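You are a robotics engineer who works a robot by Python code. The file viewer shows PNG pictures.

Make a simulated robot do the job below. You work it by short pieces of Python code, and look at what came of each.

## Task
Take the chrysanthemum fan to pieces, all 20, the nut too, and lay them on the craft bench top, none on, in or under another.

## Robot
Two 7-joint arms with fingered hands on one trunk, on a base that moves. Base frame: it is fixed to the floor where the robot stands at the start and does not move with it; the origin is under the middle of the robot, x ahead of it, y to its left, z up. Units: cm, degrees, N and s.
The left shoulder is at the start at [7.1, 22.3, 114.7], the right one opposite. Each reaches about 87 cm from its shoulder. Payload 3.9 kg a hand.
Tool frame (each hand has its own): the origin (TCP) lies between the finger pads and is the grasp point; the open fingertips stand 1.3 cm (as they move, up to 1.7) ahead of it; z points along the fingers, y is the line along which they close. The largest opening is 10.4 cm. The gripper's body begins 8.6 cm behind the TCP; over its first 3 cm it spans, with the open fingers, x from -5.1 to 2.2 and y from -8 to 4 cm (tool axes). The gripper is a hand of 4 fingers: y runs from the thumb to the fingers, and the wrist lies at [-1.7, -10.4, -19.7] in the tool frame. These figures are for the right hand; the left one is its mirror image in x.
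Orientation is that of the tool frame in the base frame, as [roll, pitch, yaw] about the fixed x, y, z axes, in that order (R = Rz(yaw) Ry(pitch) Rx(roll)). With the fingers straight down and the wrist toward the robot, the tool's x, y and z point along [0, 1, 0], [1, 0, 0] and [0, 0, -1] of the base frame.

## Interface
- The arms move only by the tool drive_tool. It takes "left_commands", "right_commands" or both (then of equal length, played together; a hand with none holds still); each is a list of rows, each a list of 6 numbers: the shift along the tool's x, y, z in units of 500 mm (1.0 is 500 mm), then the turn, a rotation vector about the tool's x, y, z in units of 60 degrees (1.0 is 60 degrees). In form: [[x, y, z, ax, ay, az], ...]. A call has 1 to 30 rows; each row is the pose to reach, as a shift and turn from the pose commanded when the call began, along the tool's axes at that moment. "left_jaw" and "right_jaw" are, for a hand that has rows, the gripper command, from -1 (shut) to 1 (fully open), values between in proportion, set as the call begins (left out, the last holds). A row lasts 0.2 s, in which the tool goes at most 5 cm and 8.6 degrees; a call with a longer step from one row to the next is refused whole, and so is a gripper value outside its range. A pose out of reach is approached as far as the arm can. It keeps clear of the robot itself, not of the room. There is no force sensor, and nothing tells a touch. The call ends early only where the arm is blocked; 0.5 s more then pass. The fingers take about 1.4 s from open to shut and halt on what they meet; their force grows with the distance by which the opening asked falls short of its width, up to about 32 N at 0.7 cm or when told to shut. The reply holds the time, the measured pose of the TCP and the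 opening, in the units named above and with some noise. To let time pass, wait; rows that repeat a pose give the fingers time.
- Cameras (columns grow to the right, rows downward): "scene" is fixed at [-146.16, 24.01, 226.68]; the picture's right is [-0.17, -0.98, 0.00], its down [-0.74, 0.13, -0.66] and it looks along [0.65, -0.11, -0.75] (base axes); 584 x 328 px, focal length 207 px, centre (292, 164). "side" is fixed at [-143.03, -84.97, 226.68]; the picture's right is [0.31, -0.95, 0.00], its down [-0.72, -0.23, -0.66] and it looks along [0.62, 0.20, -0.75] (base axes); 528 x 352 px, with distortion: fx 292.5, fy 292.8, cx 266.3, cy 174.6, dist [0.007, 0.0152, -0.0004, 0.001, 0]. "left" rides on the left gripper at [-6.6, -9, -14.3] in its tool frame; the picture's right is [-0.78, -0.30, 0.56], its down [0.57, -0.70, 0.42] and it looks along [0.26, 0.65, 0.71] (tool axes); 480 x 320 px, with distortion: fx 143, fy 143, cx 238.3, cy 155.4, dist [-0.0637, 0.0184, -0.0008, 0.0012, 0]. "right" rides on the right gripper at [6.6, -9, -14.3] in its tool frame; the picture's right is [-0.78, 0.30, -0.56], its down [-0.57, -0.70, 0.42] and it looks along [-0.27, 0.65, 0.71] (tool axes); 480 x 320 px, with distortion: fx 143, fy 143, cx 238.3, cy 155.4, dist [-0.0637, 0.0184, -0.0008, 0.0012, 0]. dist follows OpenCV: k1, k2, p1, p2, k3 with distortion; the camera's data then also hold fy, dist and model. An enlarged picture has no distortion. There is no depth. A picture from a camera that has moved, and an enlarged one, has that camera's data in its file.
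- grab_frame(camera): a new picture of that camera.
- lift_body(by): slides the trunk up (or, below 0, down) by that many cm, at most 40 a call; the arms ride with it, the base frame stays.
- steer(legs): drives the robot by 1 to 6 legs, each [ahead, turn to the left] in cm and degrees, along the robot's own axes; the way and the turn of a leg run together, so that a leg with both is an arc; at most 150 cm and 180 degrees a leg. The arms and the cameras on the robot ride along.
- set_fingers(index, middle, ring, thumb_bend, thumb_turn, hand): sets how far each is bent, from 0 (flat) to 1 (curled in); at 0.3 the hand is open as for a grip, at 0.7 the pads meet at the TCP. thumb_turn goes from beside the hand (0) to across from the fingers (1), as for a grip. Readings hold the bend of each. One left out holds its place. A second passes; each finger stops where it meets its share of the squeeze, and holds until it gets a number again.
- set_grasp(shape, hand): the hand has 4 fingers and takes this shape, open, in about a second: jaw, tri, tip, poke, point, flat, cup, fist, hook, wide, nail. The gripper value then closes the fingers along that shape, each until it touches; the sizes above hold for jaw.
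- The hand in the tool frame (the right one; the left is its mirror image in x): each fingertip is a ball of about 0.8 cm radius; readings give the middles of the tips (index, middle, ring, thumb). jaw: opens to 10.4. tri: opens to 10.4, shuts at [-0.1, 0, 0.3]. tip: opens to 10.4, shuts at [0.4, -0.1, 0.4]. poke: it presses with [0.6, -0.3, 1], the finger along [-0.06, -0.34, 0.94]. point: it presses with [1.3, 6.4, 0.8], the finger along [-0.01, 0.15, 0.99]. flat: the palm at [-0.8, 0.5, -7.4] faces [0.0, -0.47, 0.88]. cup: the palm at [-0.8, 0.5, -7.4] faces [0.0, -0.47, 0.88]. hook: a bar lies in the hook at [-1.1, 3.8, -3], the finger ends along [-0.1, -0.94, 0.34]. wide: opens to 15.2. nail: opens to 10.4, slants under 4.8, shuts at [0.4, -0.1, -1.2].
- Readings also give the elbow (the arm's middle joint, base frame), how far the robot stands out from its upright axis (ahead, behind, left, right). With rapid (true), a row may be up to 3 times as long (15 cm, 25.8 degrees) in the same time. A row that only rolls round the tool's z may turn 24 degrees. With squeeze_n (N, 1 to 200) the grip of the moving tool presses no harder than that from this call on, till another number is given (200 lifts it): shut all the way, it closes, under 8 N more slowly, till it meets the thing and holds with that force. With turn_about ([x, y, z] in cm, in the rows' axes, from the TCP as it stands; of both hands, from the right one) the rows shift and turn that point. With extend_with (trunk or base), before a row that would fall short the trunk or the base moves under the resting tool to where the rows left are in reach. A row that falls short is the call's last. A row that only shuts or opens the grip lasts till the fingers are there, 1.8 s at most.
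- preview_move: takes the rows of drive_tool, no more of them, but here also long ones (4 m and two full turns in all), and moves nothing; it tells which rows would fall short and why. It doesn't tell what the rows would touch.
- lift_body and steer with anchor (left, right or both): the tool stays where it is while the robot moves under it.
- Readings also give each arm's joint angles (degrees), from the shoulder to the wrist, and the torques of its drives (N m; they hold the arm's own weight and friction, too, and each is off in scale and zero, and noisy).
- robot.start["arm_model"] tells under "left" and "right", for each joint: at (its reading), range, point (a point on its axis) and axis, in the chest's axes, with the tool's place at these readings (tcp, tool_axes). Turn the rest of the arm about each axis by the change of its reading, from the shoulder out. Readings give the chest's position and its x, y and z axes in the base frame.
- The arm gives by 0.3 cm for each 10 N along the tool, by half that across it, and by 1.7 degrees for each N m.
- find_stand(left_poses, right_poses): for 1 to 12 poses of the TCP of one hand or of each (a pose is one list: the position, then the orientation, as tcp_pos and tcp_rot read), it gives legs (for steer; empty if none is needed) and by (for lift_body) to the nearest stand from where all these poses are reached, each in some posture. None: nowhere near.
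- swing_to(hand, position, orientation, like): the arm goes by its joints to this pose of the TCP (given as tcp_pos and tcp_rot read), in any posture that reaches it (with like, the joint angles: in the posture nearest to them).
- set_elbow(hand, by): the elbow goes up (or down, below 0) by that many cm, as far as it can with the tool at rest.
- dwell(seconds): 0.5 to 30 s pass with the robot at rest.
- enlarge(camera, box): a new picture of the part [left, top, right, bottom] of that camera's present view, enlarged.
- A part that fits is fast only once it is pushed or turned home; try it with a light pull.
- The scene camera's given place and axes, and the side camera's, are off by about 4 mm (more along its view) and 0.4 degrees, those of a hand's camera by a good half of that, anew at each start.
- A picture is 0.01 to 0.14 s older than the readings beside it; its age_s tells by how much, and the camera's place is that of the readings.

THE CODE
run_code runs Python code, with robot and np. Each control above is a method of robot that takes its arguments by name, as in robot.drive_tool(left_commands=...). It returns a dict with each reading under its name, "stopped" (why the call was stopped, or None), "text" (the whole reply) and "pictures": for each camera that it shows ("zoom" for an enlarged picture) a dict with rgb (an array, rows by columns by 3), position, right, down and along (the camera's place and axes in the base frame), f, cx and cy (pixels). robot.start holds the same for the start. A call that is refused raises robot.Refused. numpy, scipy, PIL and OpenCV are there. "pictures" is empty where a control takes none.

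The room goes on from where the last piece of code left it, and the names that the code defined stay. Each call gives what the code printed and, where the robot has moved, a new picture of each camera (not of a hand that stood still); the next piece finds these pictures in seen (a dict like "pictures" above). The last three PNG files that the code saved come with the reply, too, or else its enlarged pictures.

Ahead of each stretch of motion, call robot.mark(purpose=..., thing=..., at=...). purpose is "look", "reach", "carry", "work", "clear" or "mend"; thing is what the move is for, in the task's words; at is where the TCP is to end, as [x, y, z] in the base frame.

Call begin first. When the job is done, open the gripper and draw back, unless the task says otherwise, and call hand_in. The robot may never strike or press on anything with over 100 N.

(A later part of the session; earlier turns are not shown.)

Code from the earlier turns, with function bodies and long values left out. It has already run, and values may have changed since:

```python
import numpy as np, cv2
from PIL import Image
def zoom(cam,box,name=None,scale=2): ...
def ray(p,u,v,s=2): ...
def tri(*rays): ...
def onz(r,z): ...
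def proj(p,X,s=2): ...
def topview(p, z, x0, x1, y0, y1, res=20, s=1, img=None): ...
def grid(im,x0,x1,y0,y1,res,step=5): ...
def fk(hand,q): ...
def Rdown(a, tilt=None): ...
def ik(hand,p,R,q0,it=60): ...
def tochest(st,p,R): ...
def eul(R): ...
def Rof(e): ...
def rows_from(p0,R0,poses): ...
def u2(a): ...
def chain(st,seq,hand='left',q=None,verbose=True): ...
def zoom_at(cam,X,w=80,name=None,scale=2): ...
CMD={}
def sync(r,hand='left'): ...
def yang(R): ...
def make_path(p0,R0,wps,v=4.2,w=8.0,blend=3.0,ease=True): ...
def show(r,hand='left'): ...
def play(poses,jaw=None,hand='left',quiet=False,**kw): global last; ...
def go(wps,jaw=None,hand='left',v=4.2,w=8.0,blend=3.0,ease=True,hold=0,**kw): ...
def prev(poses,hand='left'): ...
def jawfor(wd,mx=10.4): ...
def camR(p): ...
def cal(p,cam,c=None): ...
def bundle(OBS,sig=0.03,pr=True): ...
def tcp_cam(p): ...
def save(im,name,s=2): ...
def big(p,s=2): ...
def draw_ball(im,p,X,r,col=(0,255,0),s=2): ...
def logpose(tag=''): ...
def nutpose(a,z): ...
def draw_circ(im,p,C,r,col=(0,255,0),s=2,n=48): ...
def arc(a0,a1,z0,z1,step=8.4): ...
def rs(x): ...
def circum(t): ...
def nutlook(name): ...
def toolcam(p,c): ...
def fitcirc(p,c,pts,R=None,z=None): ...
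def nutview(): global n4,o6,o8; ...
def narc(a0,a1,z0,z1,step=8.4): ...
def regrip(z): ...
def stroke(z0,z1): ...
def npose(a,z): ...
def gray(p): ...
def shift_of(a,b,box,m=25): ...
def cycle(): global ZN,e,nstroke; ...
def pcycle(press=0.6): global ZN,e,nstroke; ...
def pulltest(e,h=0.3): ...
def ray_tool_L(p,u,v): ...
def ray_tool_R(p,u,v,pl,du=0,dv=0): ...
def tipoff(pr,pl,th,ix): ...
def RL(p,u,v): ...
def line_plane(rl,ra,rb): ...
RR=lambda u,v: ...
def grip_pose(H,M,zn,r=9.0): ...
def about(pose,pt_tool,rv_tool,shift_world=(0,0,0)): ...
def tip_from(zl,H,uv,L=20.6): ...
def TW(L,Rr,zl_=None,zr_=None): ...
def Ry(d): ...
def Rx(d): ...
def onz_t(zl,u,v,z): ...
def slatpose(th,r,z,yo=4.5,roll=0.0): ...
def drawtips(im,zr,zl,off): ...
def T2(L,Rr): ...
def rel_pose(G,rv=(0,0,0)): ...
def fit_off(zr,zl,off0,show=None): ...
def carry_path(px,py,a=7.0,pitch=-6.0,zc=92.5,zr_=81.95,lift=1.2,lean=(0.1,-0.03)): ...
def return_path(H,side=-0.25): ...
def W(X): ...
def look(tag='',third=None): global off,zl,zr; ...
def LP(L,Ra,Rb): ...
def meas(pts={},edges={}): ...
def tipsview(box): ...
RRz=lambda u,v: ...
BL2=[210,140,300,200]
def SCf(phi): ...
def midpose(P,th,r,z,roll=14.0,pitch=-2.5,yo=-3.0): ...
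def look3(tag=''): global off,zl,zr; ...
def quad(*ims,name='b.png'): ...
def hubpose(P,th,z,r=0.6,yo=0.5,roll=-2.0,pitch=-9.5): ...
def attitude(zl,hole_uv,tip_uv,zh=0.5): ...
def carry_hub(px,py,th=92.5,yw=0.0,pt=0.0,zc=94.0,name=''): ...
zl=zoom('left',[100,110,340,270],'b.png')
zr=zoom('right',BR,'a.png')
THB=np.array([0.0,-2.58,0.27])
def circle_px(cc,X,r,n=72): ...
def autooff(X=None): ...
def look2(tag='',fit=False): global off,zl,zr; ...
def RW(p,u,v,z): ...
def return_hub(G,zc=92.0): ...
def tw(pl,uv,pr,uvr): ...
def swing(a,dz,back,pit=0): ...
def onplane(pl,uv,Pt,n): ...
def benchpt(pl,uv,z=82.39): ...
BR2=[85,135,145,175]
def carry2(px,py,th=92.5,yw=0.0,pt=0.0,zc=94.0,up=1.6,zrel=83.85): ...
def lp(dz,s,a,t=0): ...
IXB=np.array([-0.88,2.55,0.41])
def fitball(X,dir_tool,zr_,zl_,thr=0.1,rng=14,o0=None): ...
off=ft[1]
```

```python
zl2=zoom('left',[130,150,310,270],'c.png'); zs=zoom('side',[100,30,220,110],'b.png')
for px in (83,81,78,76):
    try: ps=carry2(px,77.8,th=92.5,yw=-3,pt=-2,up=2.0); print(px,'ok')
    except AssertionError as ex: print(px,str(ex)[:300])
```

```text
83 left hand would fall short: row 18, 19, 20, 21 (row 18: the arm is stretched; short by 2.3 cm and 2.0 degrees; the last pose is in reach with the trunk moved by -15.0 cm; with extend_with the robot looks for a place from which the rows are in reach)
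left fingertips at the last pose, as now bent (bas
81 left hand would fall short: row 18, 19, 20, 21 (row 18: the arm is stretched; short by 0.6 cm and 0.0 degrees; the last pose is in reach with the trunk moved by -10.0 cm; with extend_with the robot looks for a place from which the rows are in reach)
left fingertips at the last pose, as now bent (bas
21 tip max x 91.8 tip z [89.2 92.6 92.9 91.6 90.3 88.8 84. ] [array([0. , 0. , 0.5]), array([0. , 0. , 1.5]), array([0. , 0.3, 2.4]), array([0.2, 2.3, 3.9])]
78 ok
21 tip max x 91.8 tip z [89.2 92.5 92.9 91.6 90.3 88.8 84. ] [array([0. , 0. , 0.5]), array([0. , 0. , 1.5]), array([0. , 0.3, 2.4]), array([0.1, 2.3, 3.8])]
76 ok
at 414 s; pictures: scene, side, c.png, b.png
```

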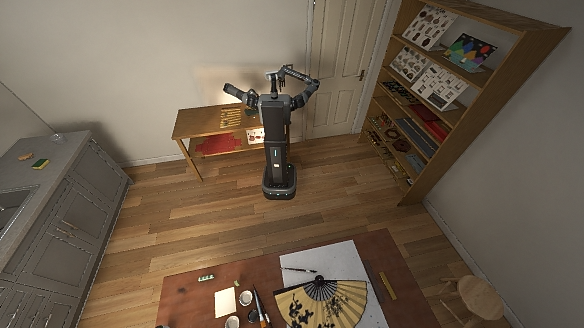

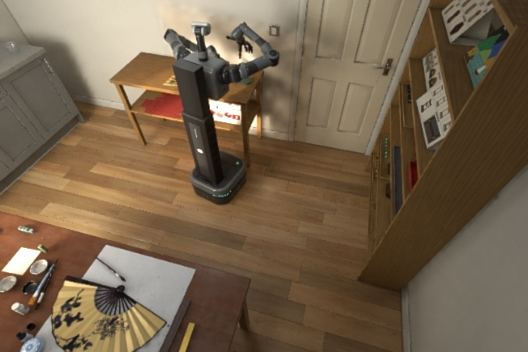

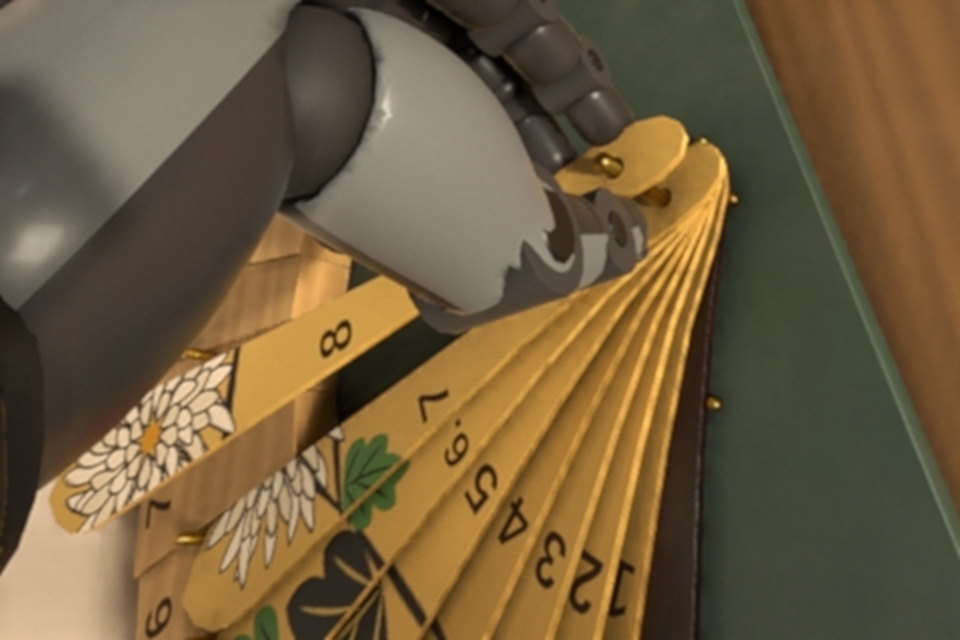

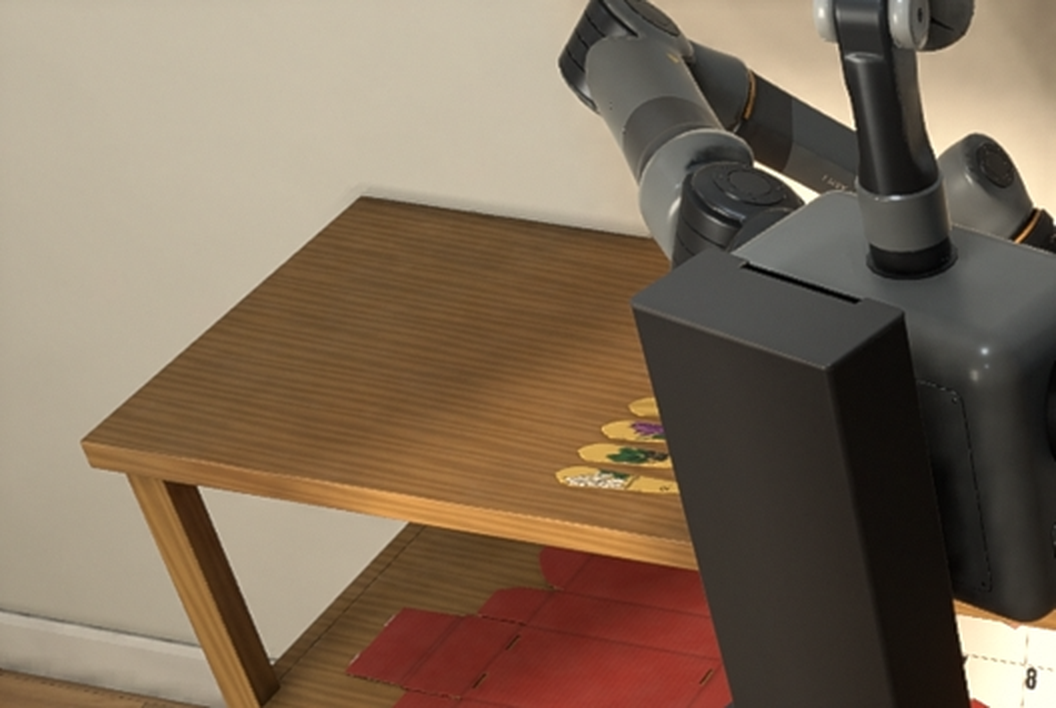

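```python
Hh,yw,pt=attitude(zl2,(612,166),(57,520))
ps=carry2(78,77.9,th=84.5,yw=yw,pt=pt,up=2.0)
robot.mark(purpose='carry',thing='slat 8',at=ps[-1][0].round(1).tolist())
play(ps); zl2=zoom('left',[120,120,360,300],'c.png')
```

```text
hole [-0.56 -0.28  0.5 ] tip [19.97 -0.97 -1.01] yaw -1.9 tip down -4.2
Traceback (most recent call last):
  File "code232", line 3, in <module>
    ps=carry2(78,77.9,th=84.5,yw=yw,pt=pt,up=2.0)
  File "code214", line 8, in carry2
    ps=make_path(p0,R0,wps,blend=2.0,w=7.8); t=prev(ps); assert 'every row' in t,t
                                                                ^^^^^^^^^^^^^^^^
AssertionError: left hand would fall short: row 18, 19, 20, 21 (row 18: joint 3 at its end (1 is at the shoulder); short by 0.6 cm and 0.0 degrees; the last pose is in reach with the trunk moved by -10.0 cm; with extend_with the robot looks for a place from which the rows are in reach)
left fingertips at the last pose, as now bent (base frame): [[79.1, 76.7, 83.4], [79.3, 78.6, 83.2], [78.2, 81.3, 89.8], [76.4, 77.9, 83.4]]
at 414 s; pictures: scene, side
```

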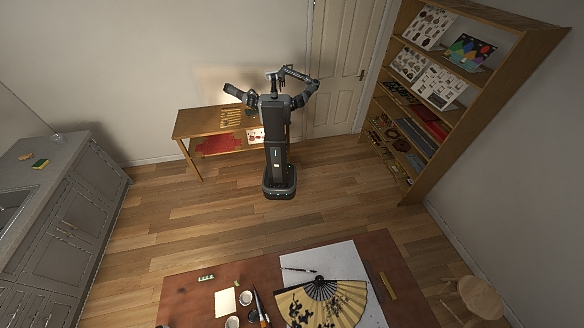

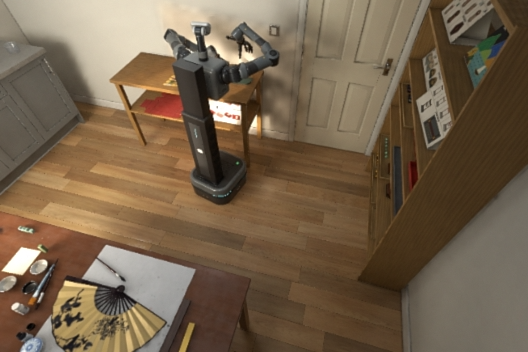

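```python
ps=carry2(76.5,77.7,th=88,yw=yw,pt=pt,up=2.0)
robot.mark(purpose='carry',thing='slat 8',at=ps[-1][0].round(1).tolist())
play(ps); zl2=zoom('left',[120,120,360,300],'c.png')
```

```text
21 tip max x 91.8 tip z [90.  92.9 92.9 91.6 90.3 88.8 84. ] [array([0. , 0. , 0.5]), array([0. , 0. , 1.5]), array([0. , 0.3, 2.4]), array([0.2, 2.3, 3.9])]
t 419.1 stop None pos [76.65, 77.39, 83.6] rot [179.9, 5.7, 85.9] w 1.02 tips [[-0.79, 1.08, 0.4], [1.09, 1.15, 0.46], [2.98, -0.43, -6.44], [0.09, -1.76, 0.32]] q [39.4, 72.3, -128.4, 18.4, 44.4, 54.6, 96.7] cz 120.96
at 419 s; pictures: scene, left, side, c.png
```

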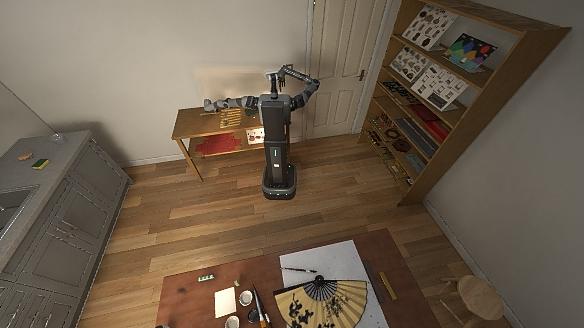

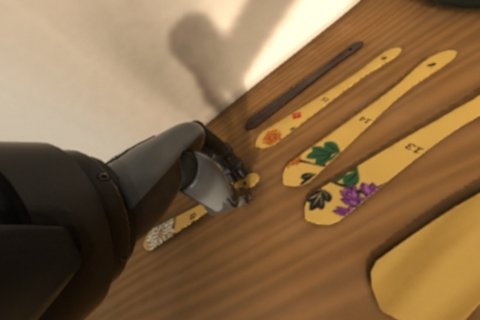

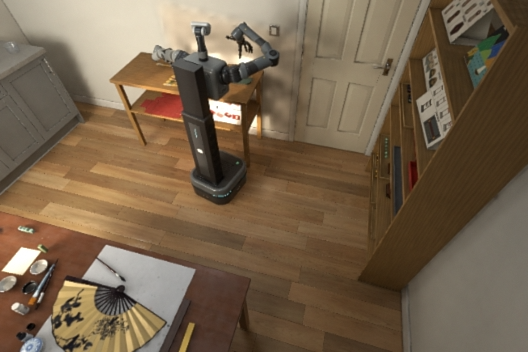

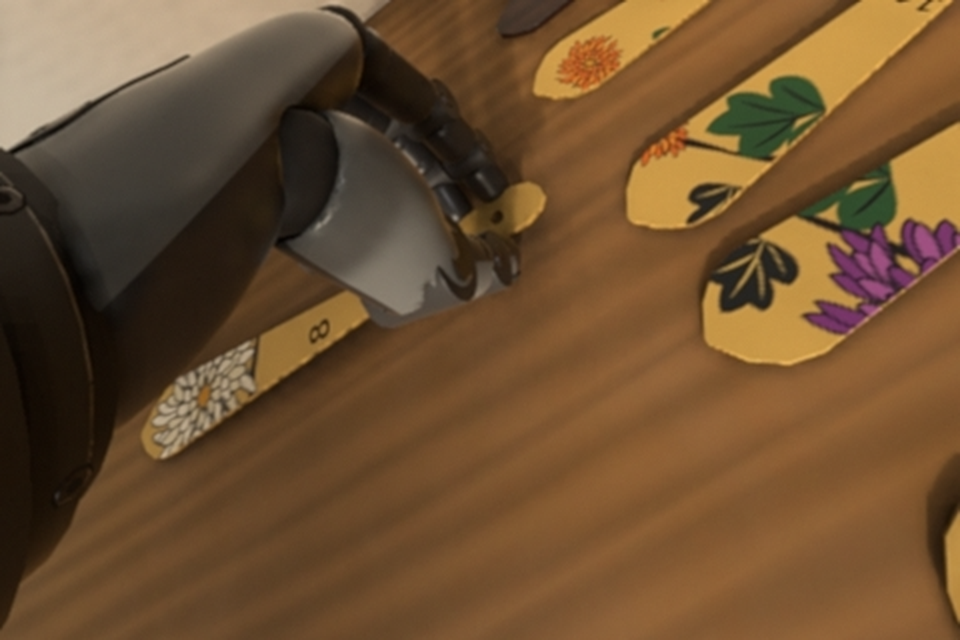

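```python
robot.mark(purpose='clear',thing='slat 8',at=(CMD['left'][0]+[0,0,2.4]).round(1).tolist())
play([CMD['left']],jaw=jawfor(3.6)); zl2=zoom('left',[120,120,360,300],'c.png')
z1=zoom('right',BR2,'a.png'); zt=zoom('right',[60,78,135,128],'b.png')
```

```text
t 420.6 stop None pos [76.66, 77.38, 83.57] rot [180.0, 5.7, 85.9] w 3.47 tips [[-0.89, 2.58, 0.49], [1.08, 2.57, 0.42], [3.03, -0.77, -5.43], [-0.01, -2.59, 0.23]] q [39.4, 72.3, -128.4, 18.5, 44.4, 54.5, 96.7] cz 120.96
at 421 s; pictures: scene, left, side, c.png, a.png, b.png
```

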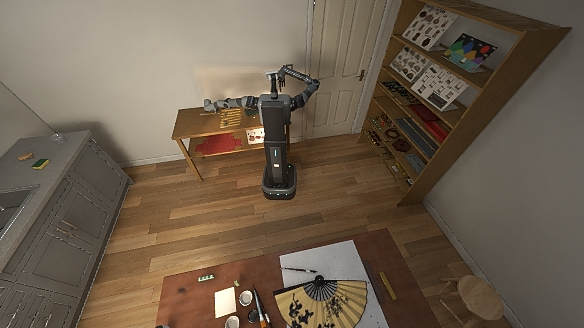

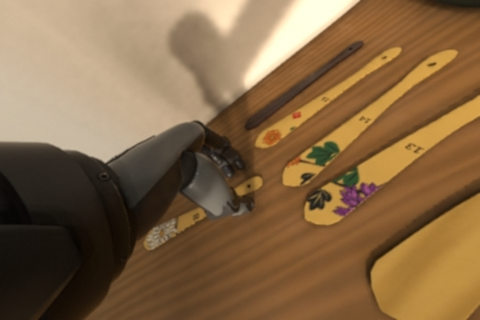

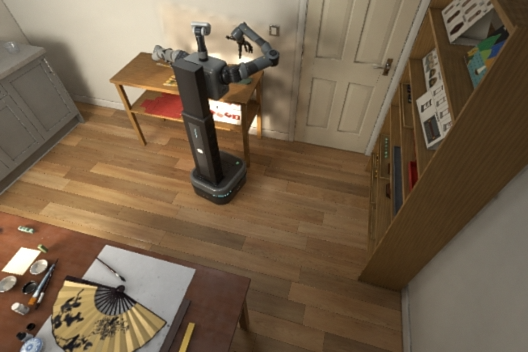

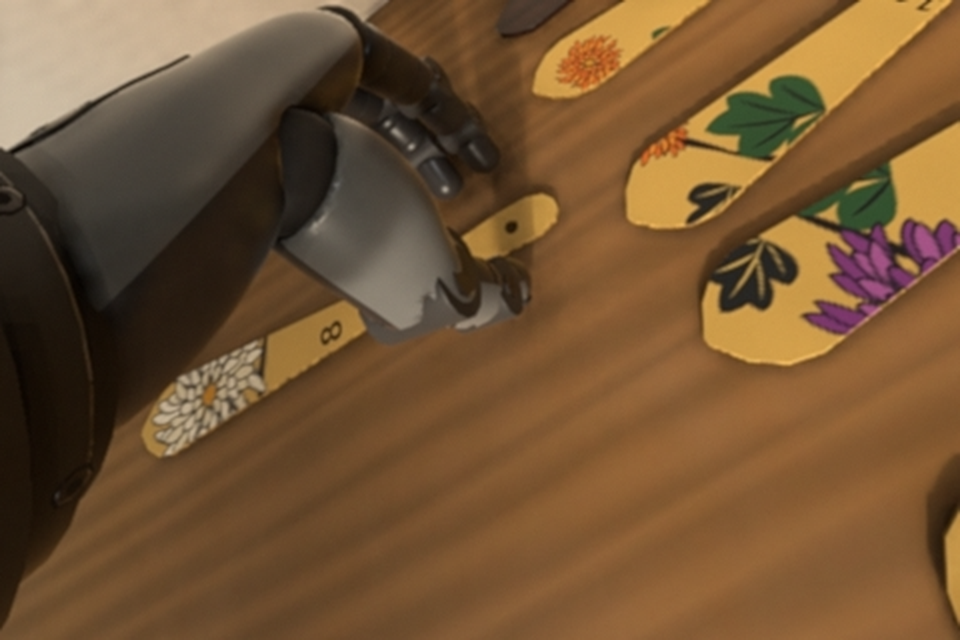

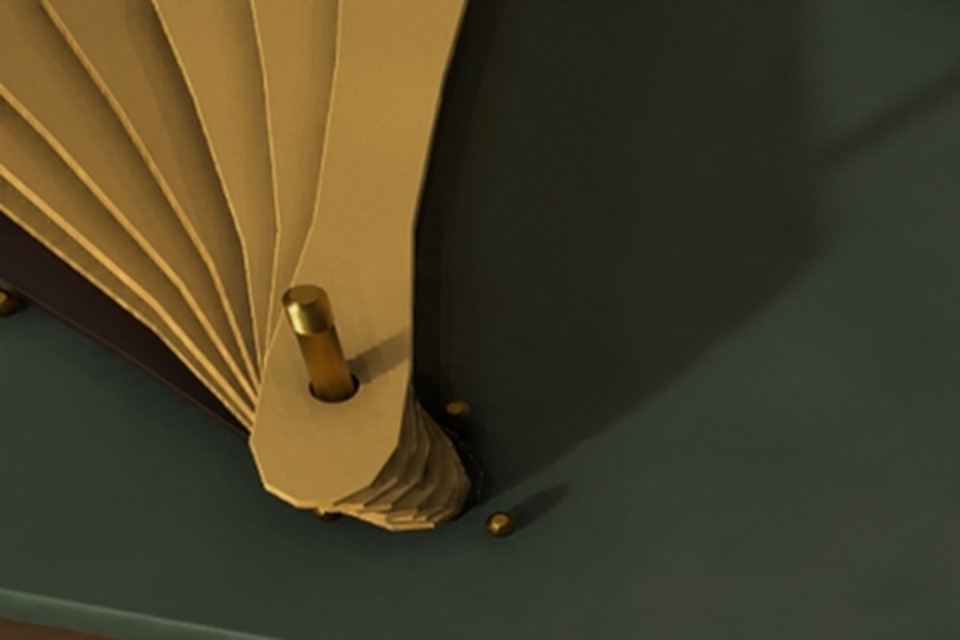

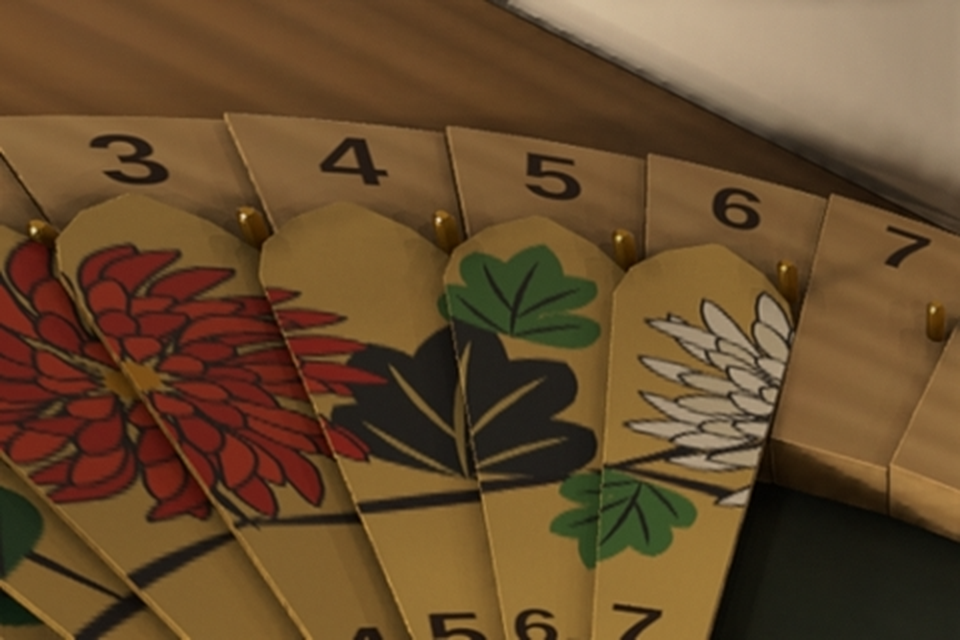

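```python
print(benchpt(zl2,(511,227)),benchpt(zl2,(147,449)))
Hh=RW(z1,333,388,85.6); T_=RW(zt,718,243,85.46); th=np.degrees(np.arctan2(*(T_-Hh)[1::-1])); print(Hh,th,RW(z1,305,296,88.95))
def look3b(tag):
    global zr,zl,off
    logpose(tag); zr=zoom('right',BR2); zl=zoom('left',BL2,'c.png'); o0=np.array([-10.,14.])
    ft=fitball(THB,[-0.25,0.7,0.4],zr,zl,0.3,o0=o0); fi=fitball(IXB,[0,-0.8,0.5],zr,zl,0.3,o0=o0+[6,0]); print(ft,fi)
    im=np.array(Image.fromarray(zr['rgb']).resize((960,640),Image.LANCZOS)); pc,Rc=tcp_cam(zl)
    for X,o in ((THB,ft[1]),(IXB,fi[1])):
        cc=dict(cal(zr,'right')); cc['cx']+=o[0]/2; cc['cy']+=o[1]/2; draw_ball(im,cc,pc+Rc@X,0.8)
    Image.fromarray(im).save('a.png'); off=ft[1]; return ft[1],fi[1]
P=Hh[:2]+[-0.08,0.03]; z=85.53
G=hubpose(P,th,z,yo=0); ps=return_hub(G)
robot.mark(purpose='reach',thing='slat 7',at=G[0].round(1).tolist())
BR2=[82,137,142,177]
play(ps); oT,oI=look3b('s7')
```

```text
[76.  77.1 82.4] [76.7 97.  82.4]
[72.04 22.39 85.6 ] 24.049258286110224 [72.05 22.35 88.95]
t 425.3 stop None pos [72.4, 22.44, 85.9] rot [177.9, 9.5, 23.8] w 3.48 tips [[-0.89, 2.58, 0.49], [1.08, 2.57, 0.42], [3.03, -0.77, -5.43], [-0.01, -2.59, 0.23]] q [62.0, 77.5, -93.9, 91.8, -37.1, 31.4, 115.5] cz 120.57
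s7 cmd [72.59 22.68 86.02] read-cmd [-0.19 -0.24 -0.12] cam-cmd [-0.09 -0.15  0.01] rot [-0.09  0.05 -0.26]
(np.float64(21.63710937069969), array([-13.,  10.])) (np.float64(28.0), array([-3., 10.]))
at 425 s; pictures: scene, left, side, c.png, a.png
```

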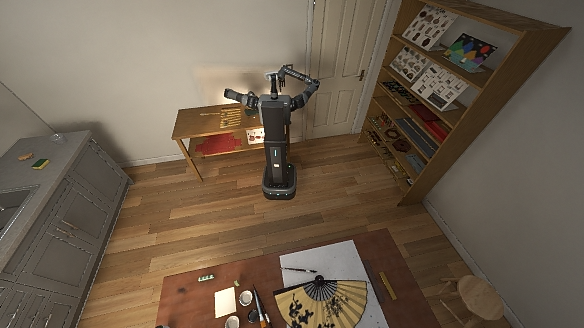

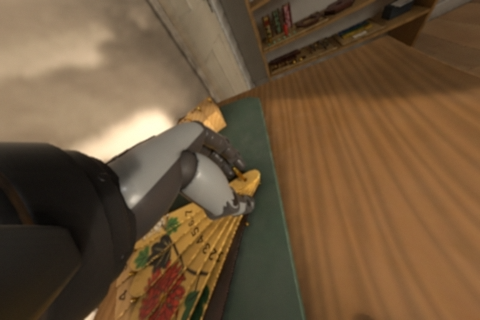

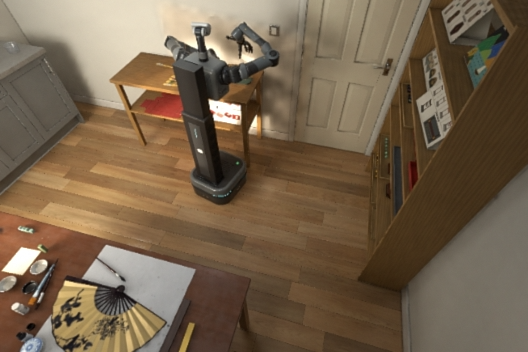

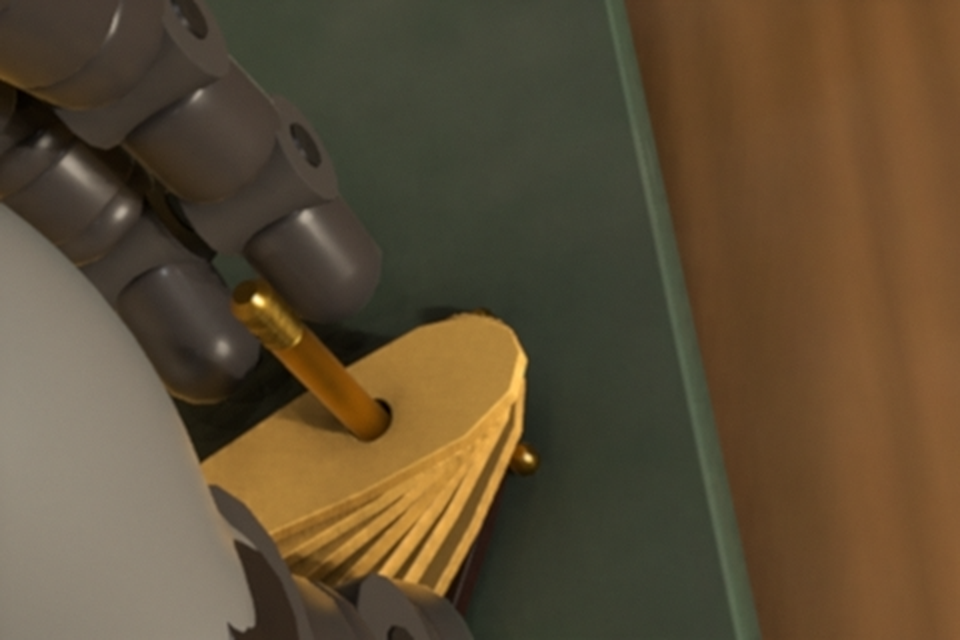

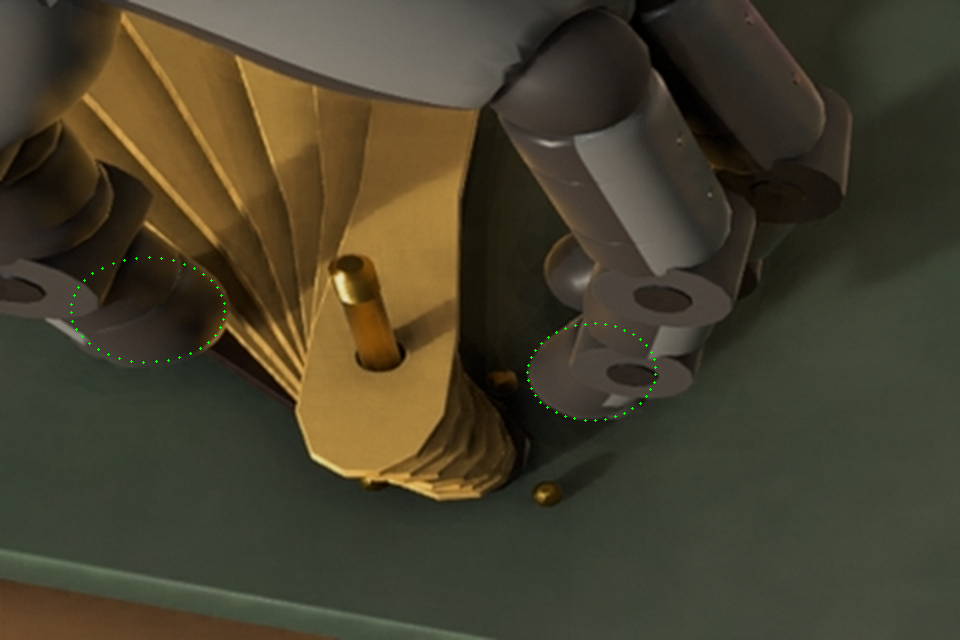

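```python
for o in (oI,oT):
    off=o; m=meas({'hole':((370,419),(380,357)),'top':((245,293),(351,264))})
```

```text
hole [-0.8  -0.02  0.3 ] [0.04, 0.04] [71.82 22.34 85.86]
top [-1.27  0.1  -2.86] [0.06, 0.06] [71.88 22.36 89.06]
hole [-0.73  0.07  0.43] [0.05, 0.05] [71.91 22.28 85.72]
top [-1.22  0.19 -2.77] [0.07, 0.07] [71.95 22.29 88.96]
at 425 s; pictures: none, as the robot has not moved
```

```python
p0,R0=CMD['left']; g=(p0+R0@np.array([-0.12,0.0,-0.08]),R0)
play([g]); zs=zoom('left',BL2,'b.png'); play([g],jaw=-1,squeeze_n=6); look2('s7 shut')
```

```text
t 425.8 stop None pos [72.42, 22.42, 86.01] rot [178.0, 9.5, 23.8] w 3.48 tips [[-0.89, 2.58, 0.49], [1.08, 2.57, 0.42], [3.03, -0.77, -5.43], [-0.01, -2.59, 0.23]] q [62.2, 77.5, -93.9, 91.9, -37.3, 31.3, 115.8] cz 120.57
t 427.5 stop None pos [72.4, 22.4, 86.02] rot [178.0, 9.5, 23.8] w 1.56 tips [[-0.77, 1.55, 0.39], [1.1, 1.4, 0.37], [2.97, -0.74, -5.95], [0.04, -1.51, 0.23]] q [62.2, 77.5, -94.0, 91.9, -37.3, 31.3, 115.8] cz 120.57
s7 shut cmd [72.5  22.64 86.12] read-cmd [-0.1  -0.24 -0.1 ] cam-cmd [-0.02 -0.22  0.02] rot [-0.06 -0.01 -0.2 ]
at 428 s; pictures: scene, left, side, b.png, a.png, c.png
```

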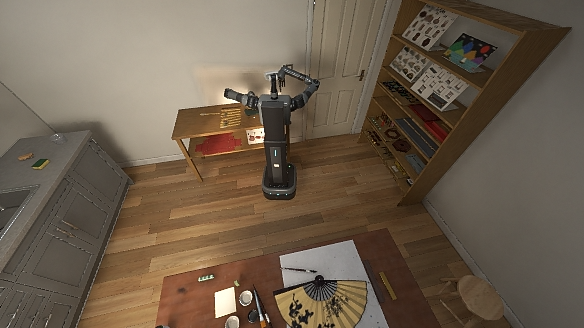

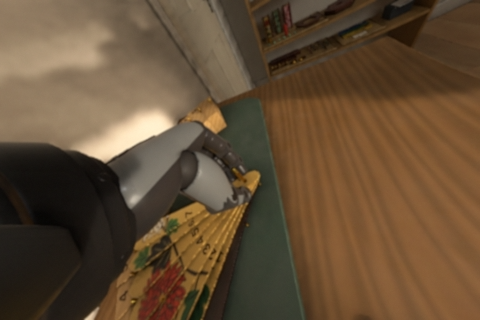

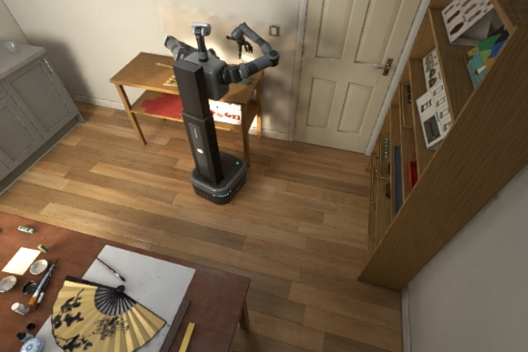

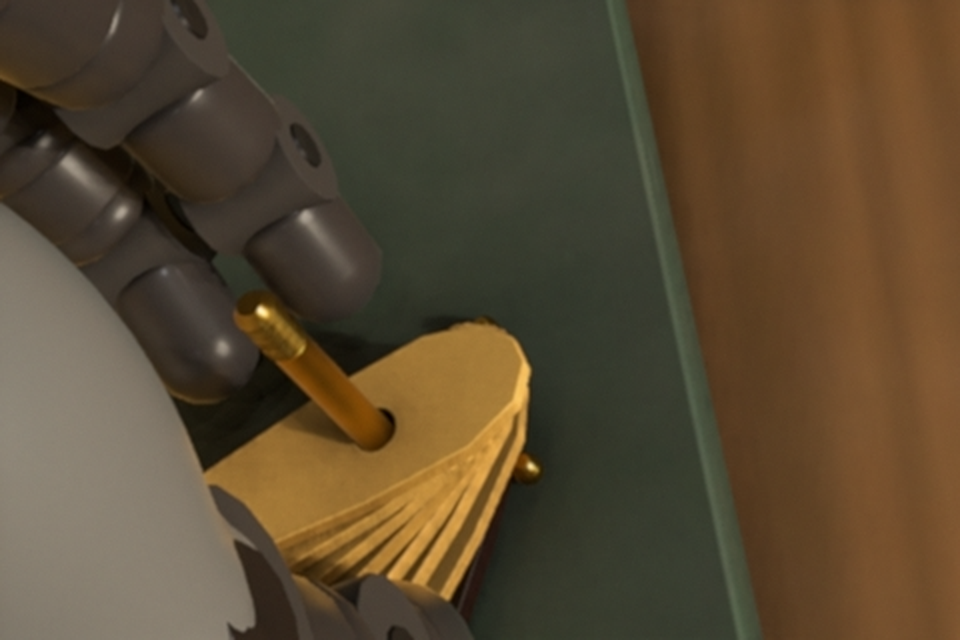

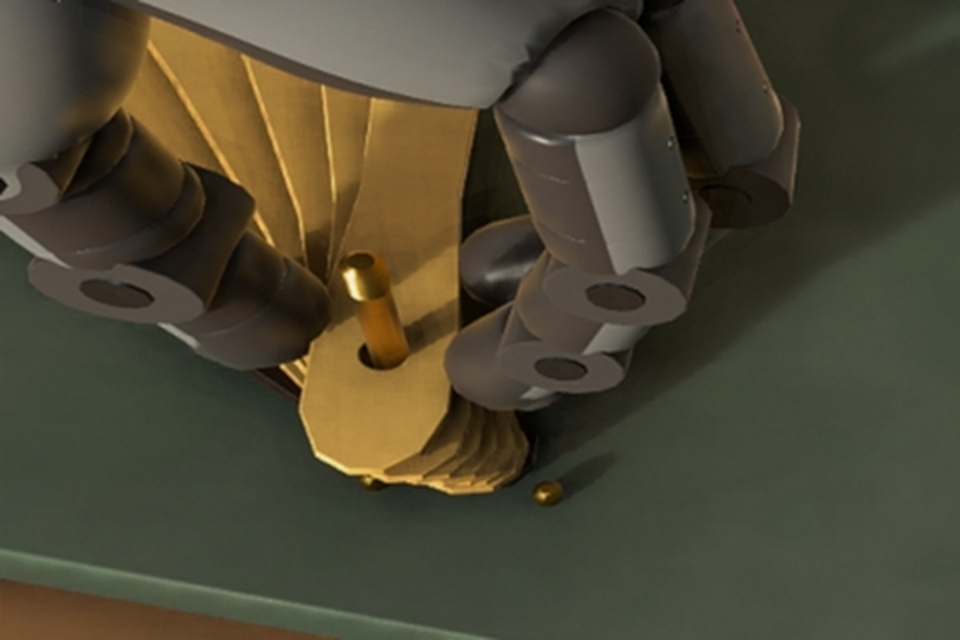

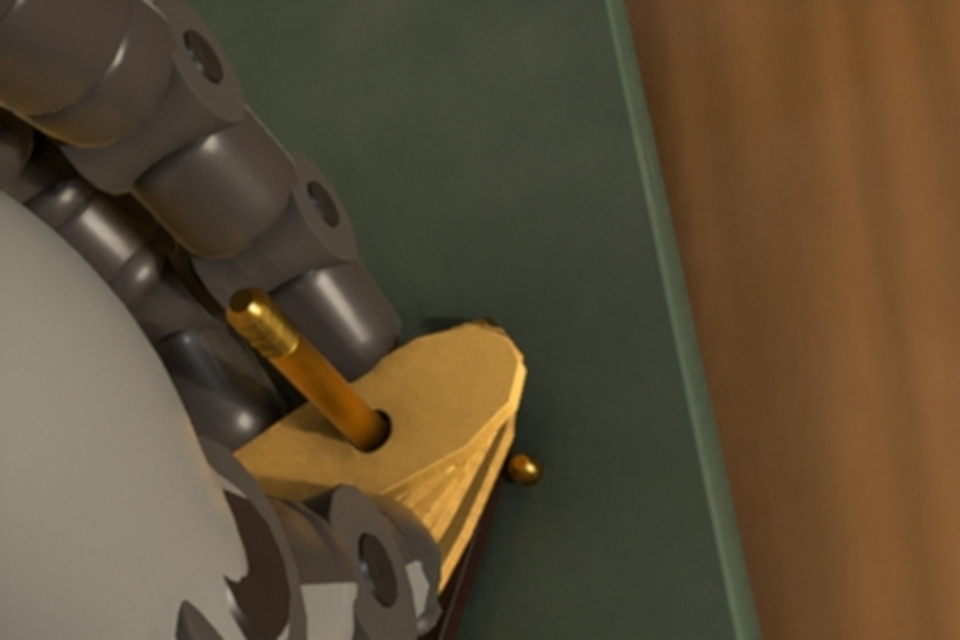

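```python
g0=CMD['left']; e=np.r_[u2(th),0]; ey=np.r_[u2(th-90),0]
ps=[lp(0.2,-0.08,2.5,0.04),lp(0.65,-0.1,5.5,0.07),lp(1.25,-0.04,7.5,0.08),lp(1.9,0.03,8.3,0.08)]
robot.mark(purpose='work',thing='slat 7 off the post',at=(g0[0]+[0,0,3.1]).round(1).tolist())
play(ps); look2('s7 up')
```

```text
t 428.9 stop None pos [72.22, 22.28, 87.92] rot [177.9, 1.3, 24.2] w 1.58 tips [[-0.83, 1.42, 0.42], [1.1, 1.4, 0.37], [2.94, -0.45, -6.18], [-0.01, -1.63, 0.21]] q [68.0, 81.9, -97.8, 99.5, -47.1, 24.0, 123.1] cz 120.57
s7 up cmd [72.48 22.55 88.11] read-cmd [-0.26 -0.27 -0.19] cam-cmd [-0.26 -0.19 -0.07] rot [-0.2   0.12 -0.01]
at 429 s; pictures: scene, left, side, a.png, c.png
```

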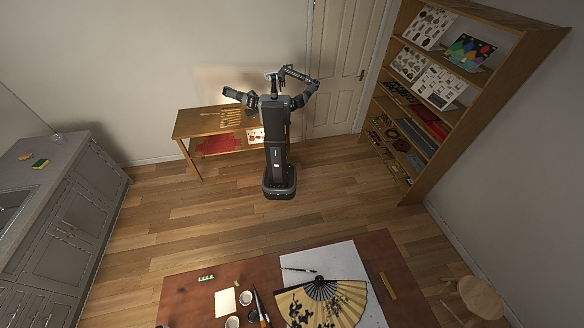

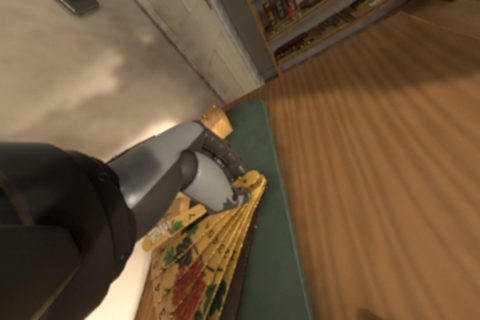

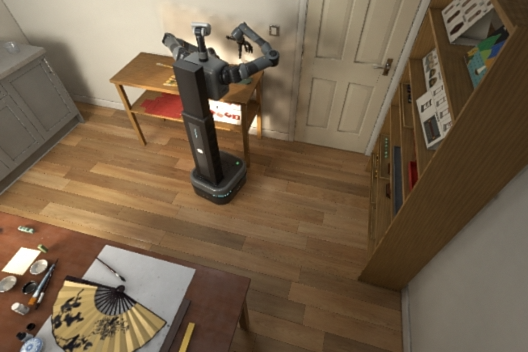

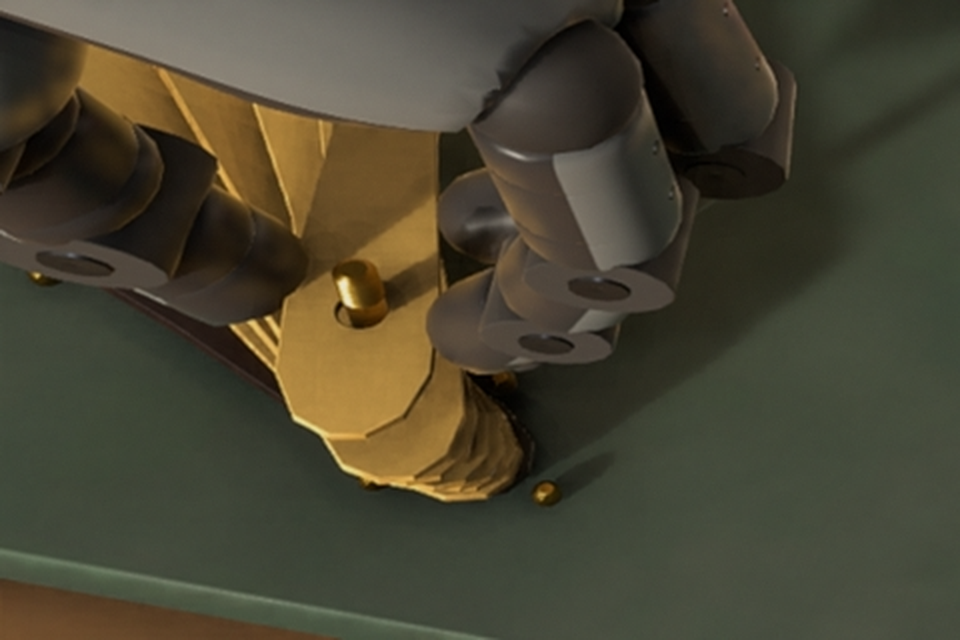

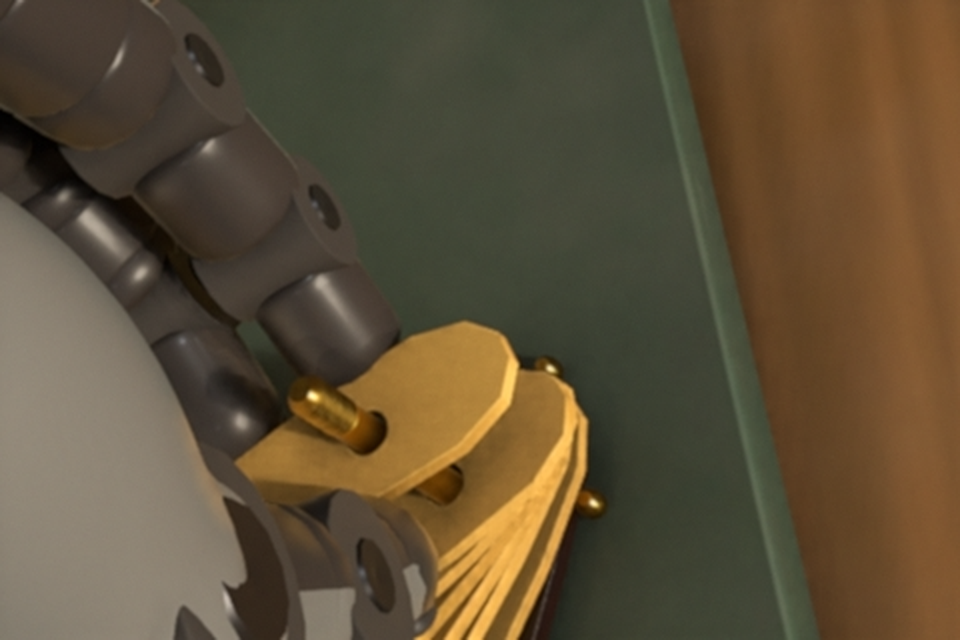

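```python
play([lp(2.1,0.07,8.3,0.13),lp(2.35,0.09,8.3,0.16),lp(2.65,0.09,8.2,0.16),lp(3.0,0.09,8.2,0.16)]); look2('s7 thr'); zl2=zoom('left',[130,150,310,270],'c.png')
```

```text
t 430.0 stop None pos [72.49, 22.31, 89.09] rot [177.9, 1.4, 24.2] w 1.58 tips [[-0.83, 1.42, 0.42], [1.1, 1.4, 0.37], [2.94, -0.45, -6.18], [-0.01, -1.63, 0.21]] q [69.4, 82.7, -97.8, 99.8, -47.4, 25.3, 124.2] cz 120.57
s7 thr cmd [72.57 22.5  89.21] read-cmd [-0.08 -0.19 -0.12] cam-cmd [-0.13  0.01 -0.01] rot [-0.16  0.02 -0.05]
at 430 s; pictures: scene, left, side, a.png, c.png
```

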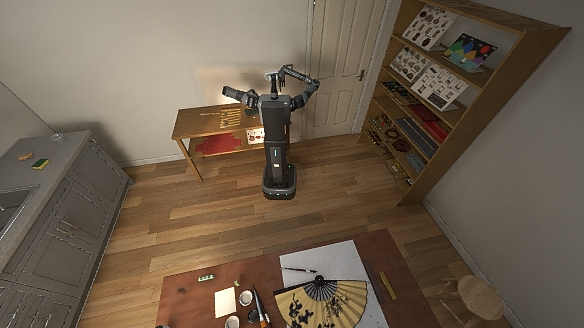

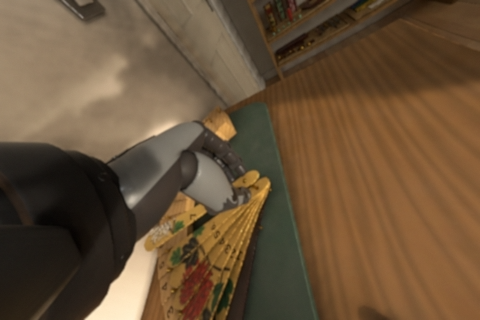

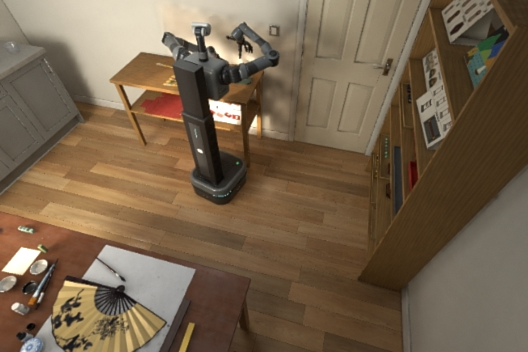

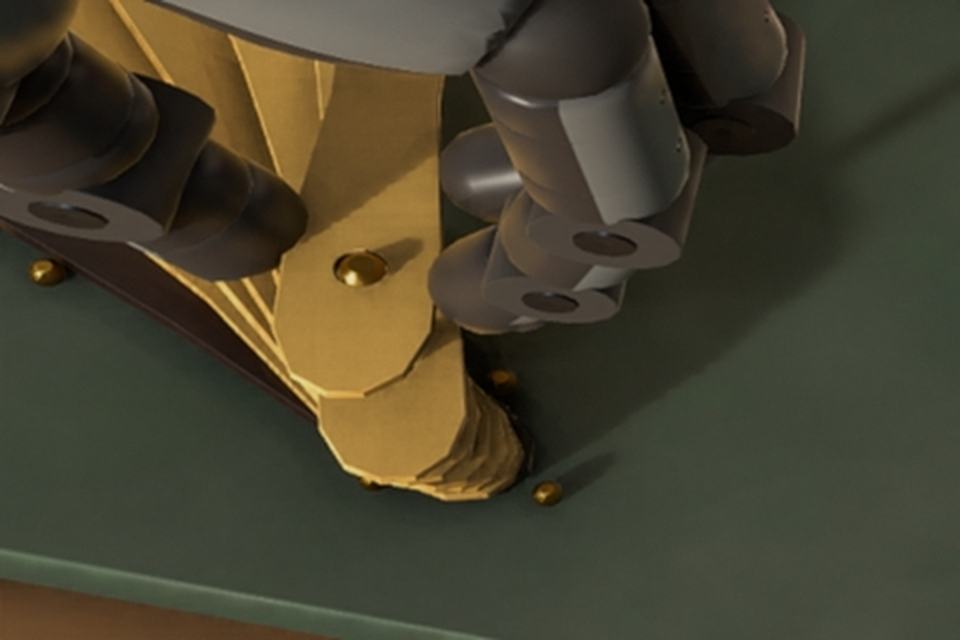

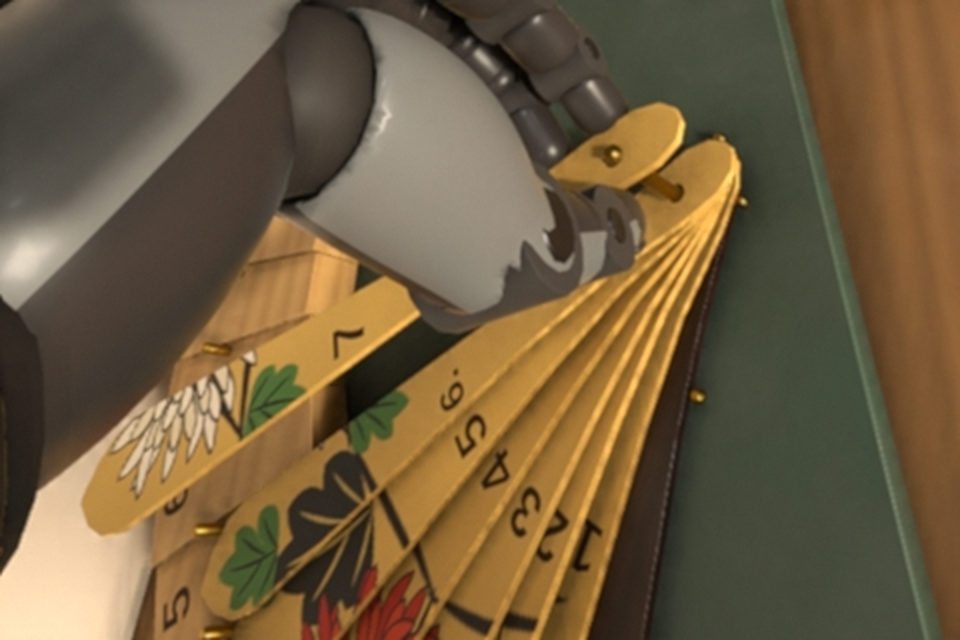

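```python
Hh,yw,pt=attitude(zl2,(611,156),(88,522))
ps=carry2(71.7,77.7,th=89.5,yw=yw,pt=pt,up=1.8)
robot.mark(purpose='carry',thing='slat 7',at=ps[-1][0].round(1).tolist())
play(ps); zl2=zoom('left',[120,120,360,300],'c.png')
```

```text
hole [-0.63 -0.03  0.5 ] tip [19.93 -1.09 -0.12] yaw -3.0 tip down -1.7
21 tip max x 90.8 tip z [89.4 92.8 92.9 91.5 90.2 88.7 83.9] [array([0. , 0. , 0.5]), array([-0. ,  0. ,  1.5]), array([-0. ,  0.4,  2.3]), array([-0. ,  2.6,  3.8])]
t 434.7 stop None pos [71.66, 77.39, 83.62] rot [180.0, 3.2, 86.1] w 1.12 tips [[-0.81, 1.33, 0.34], [1.05, 1.31, 0.38], [2.94, -0.45, -6.18], [0.02, -1.63, 0.35]] q [45.0, 92.3, -117.8, 53.8, 35.4, 38.2, 82.6] cz 120.81
at 435 s; pictures: scene, left, side, c.png
```

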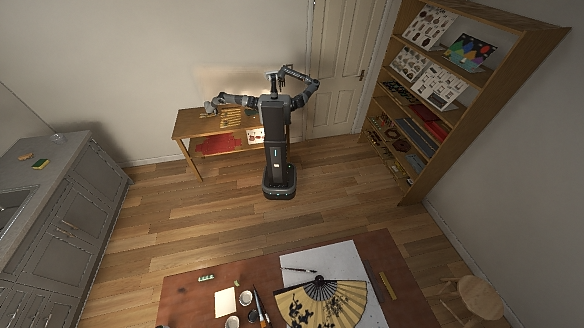

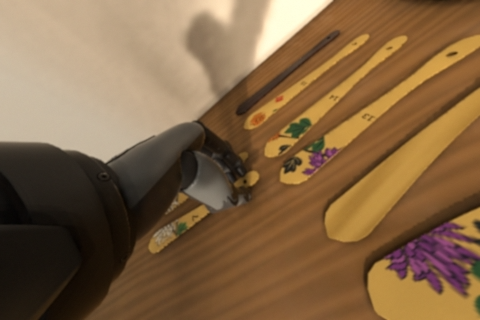

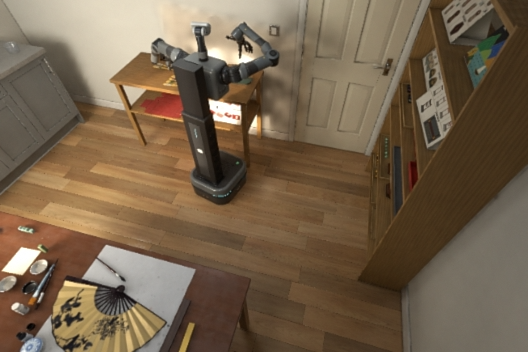

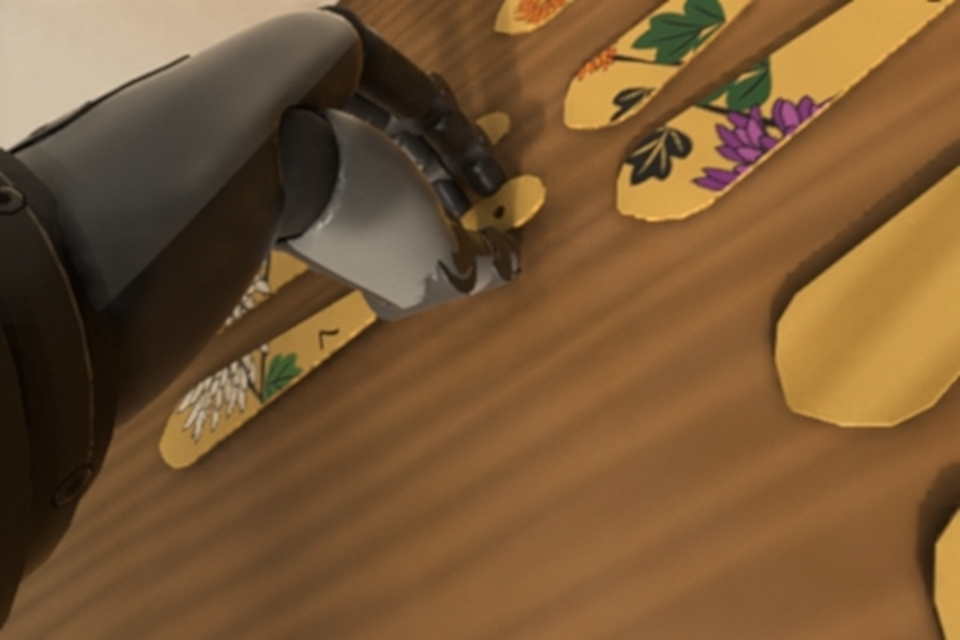

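```python
robot.mark(purpose='clear',thing='slat 7',at=(CMD['left'][0]+[0,0,2.4]).round(1).tolist())
play([CMD['left']],jaw=jawfor(3.6)); zl2=zoom('left',[120,120,360,300],'c.png')
z1=zoom('right',BR2,'a.png'); zt=zoom('right',[30,75,120,135],'b.png')
```

```text
t 436.2 stop None pos [71.67, 77.4, 83.61] rot [180.0, 3.2, 86.1] w 3.65 tips [[-0.9, 2.65, 0.39], [1.1, 2.58, 0.42], [3.04, -0.7, -5.39], [-0.03, -2.68, 0.29]] q [45.0, 92.3, -117.8, 53.7, 35.4, 38.2, 82.6] cz 120.81
at 436 s; pictures: scene, left, side, c.png, a.png, b.png
```

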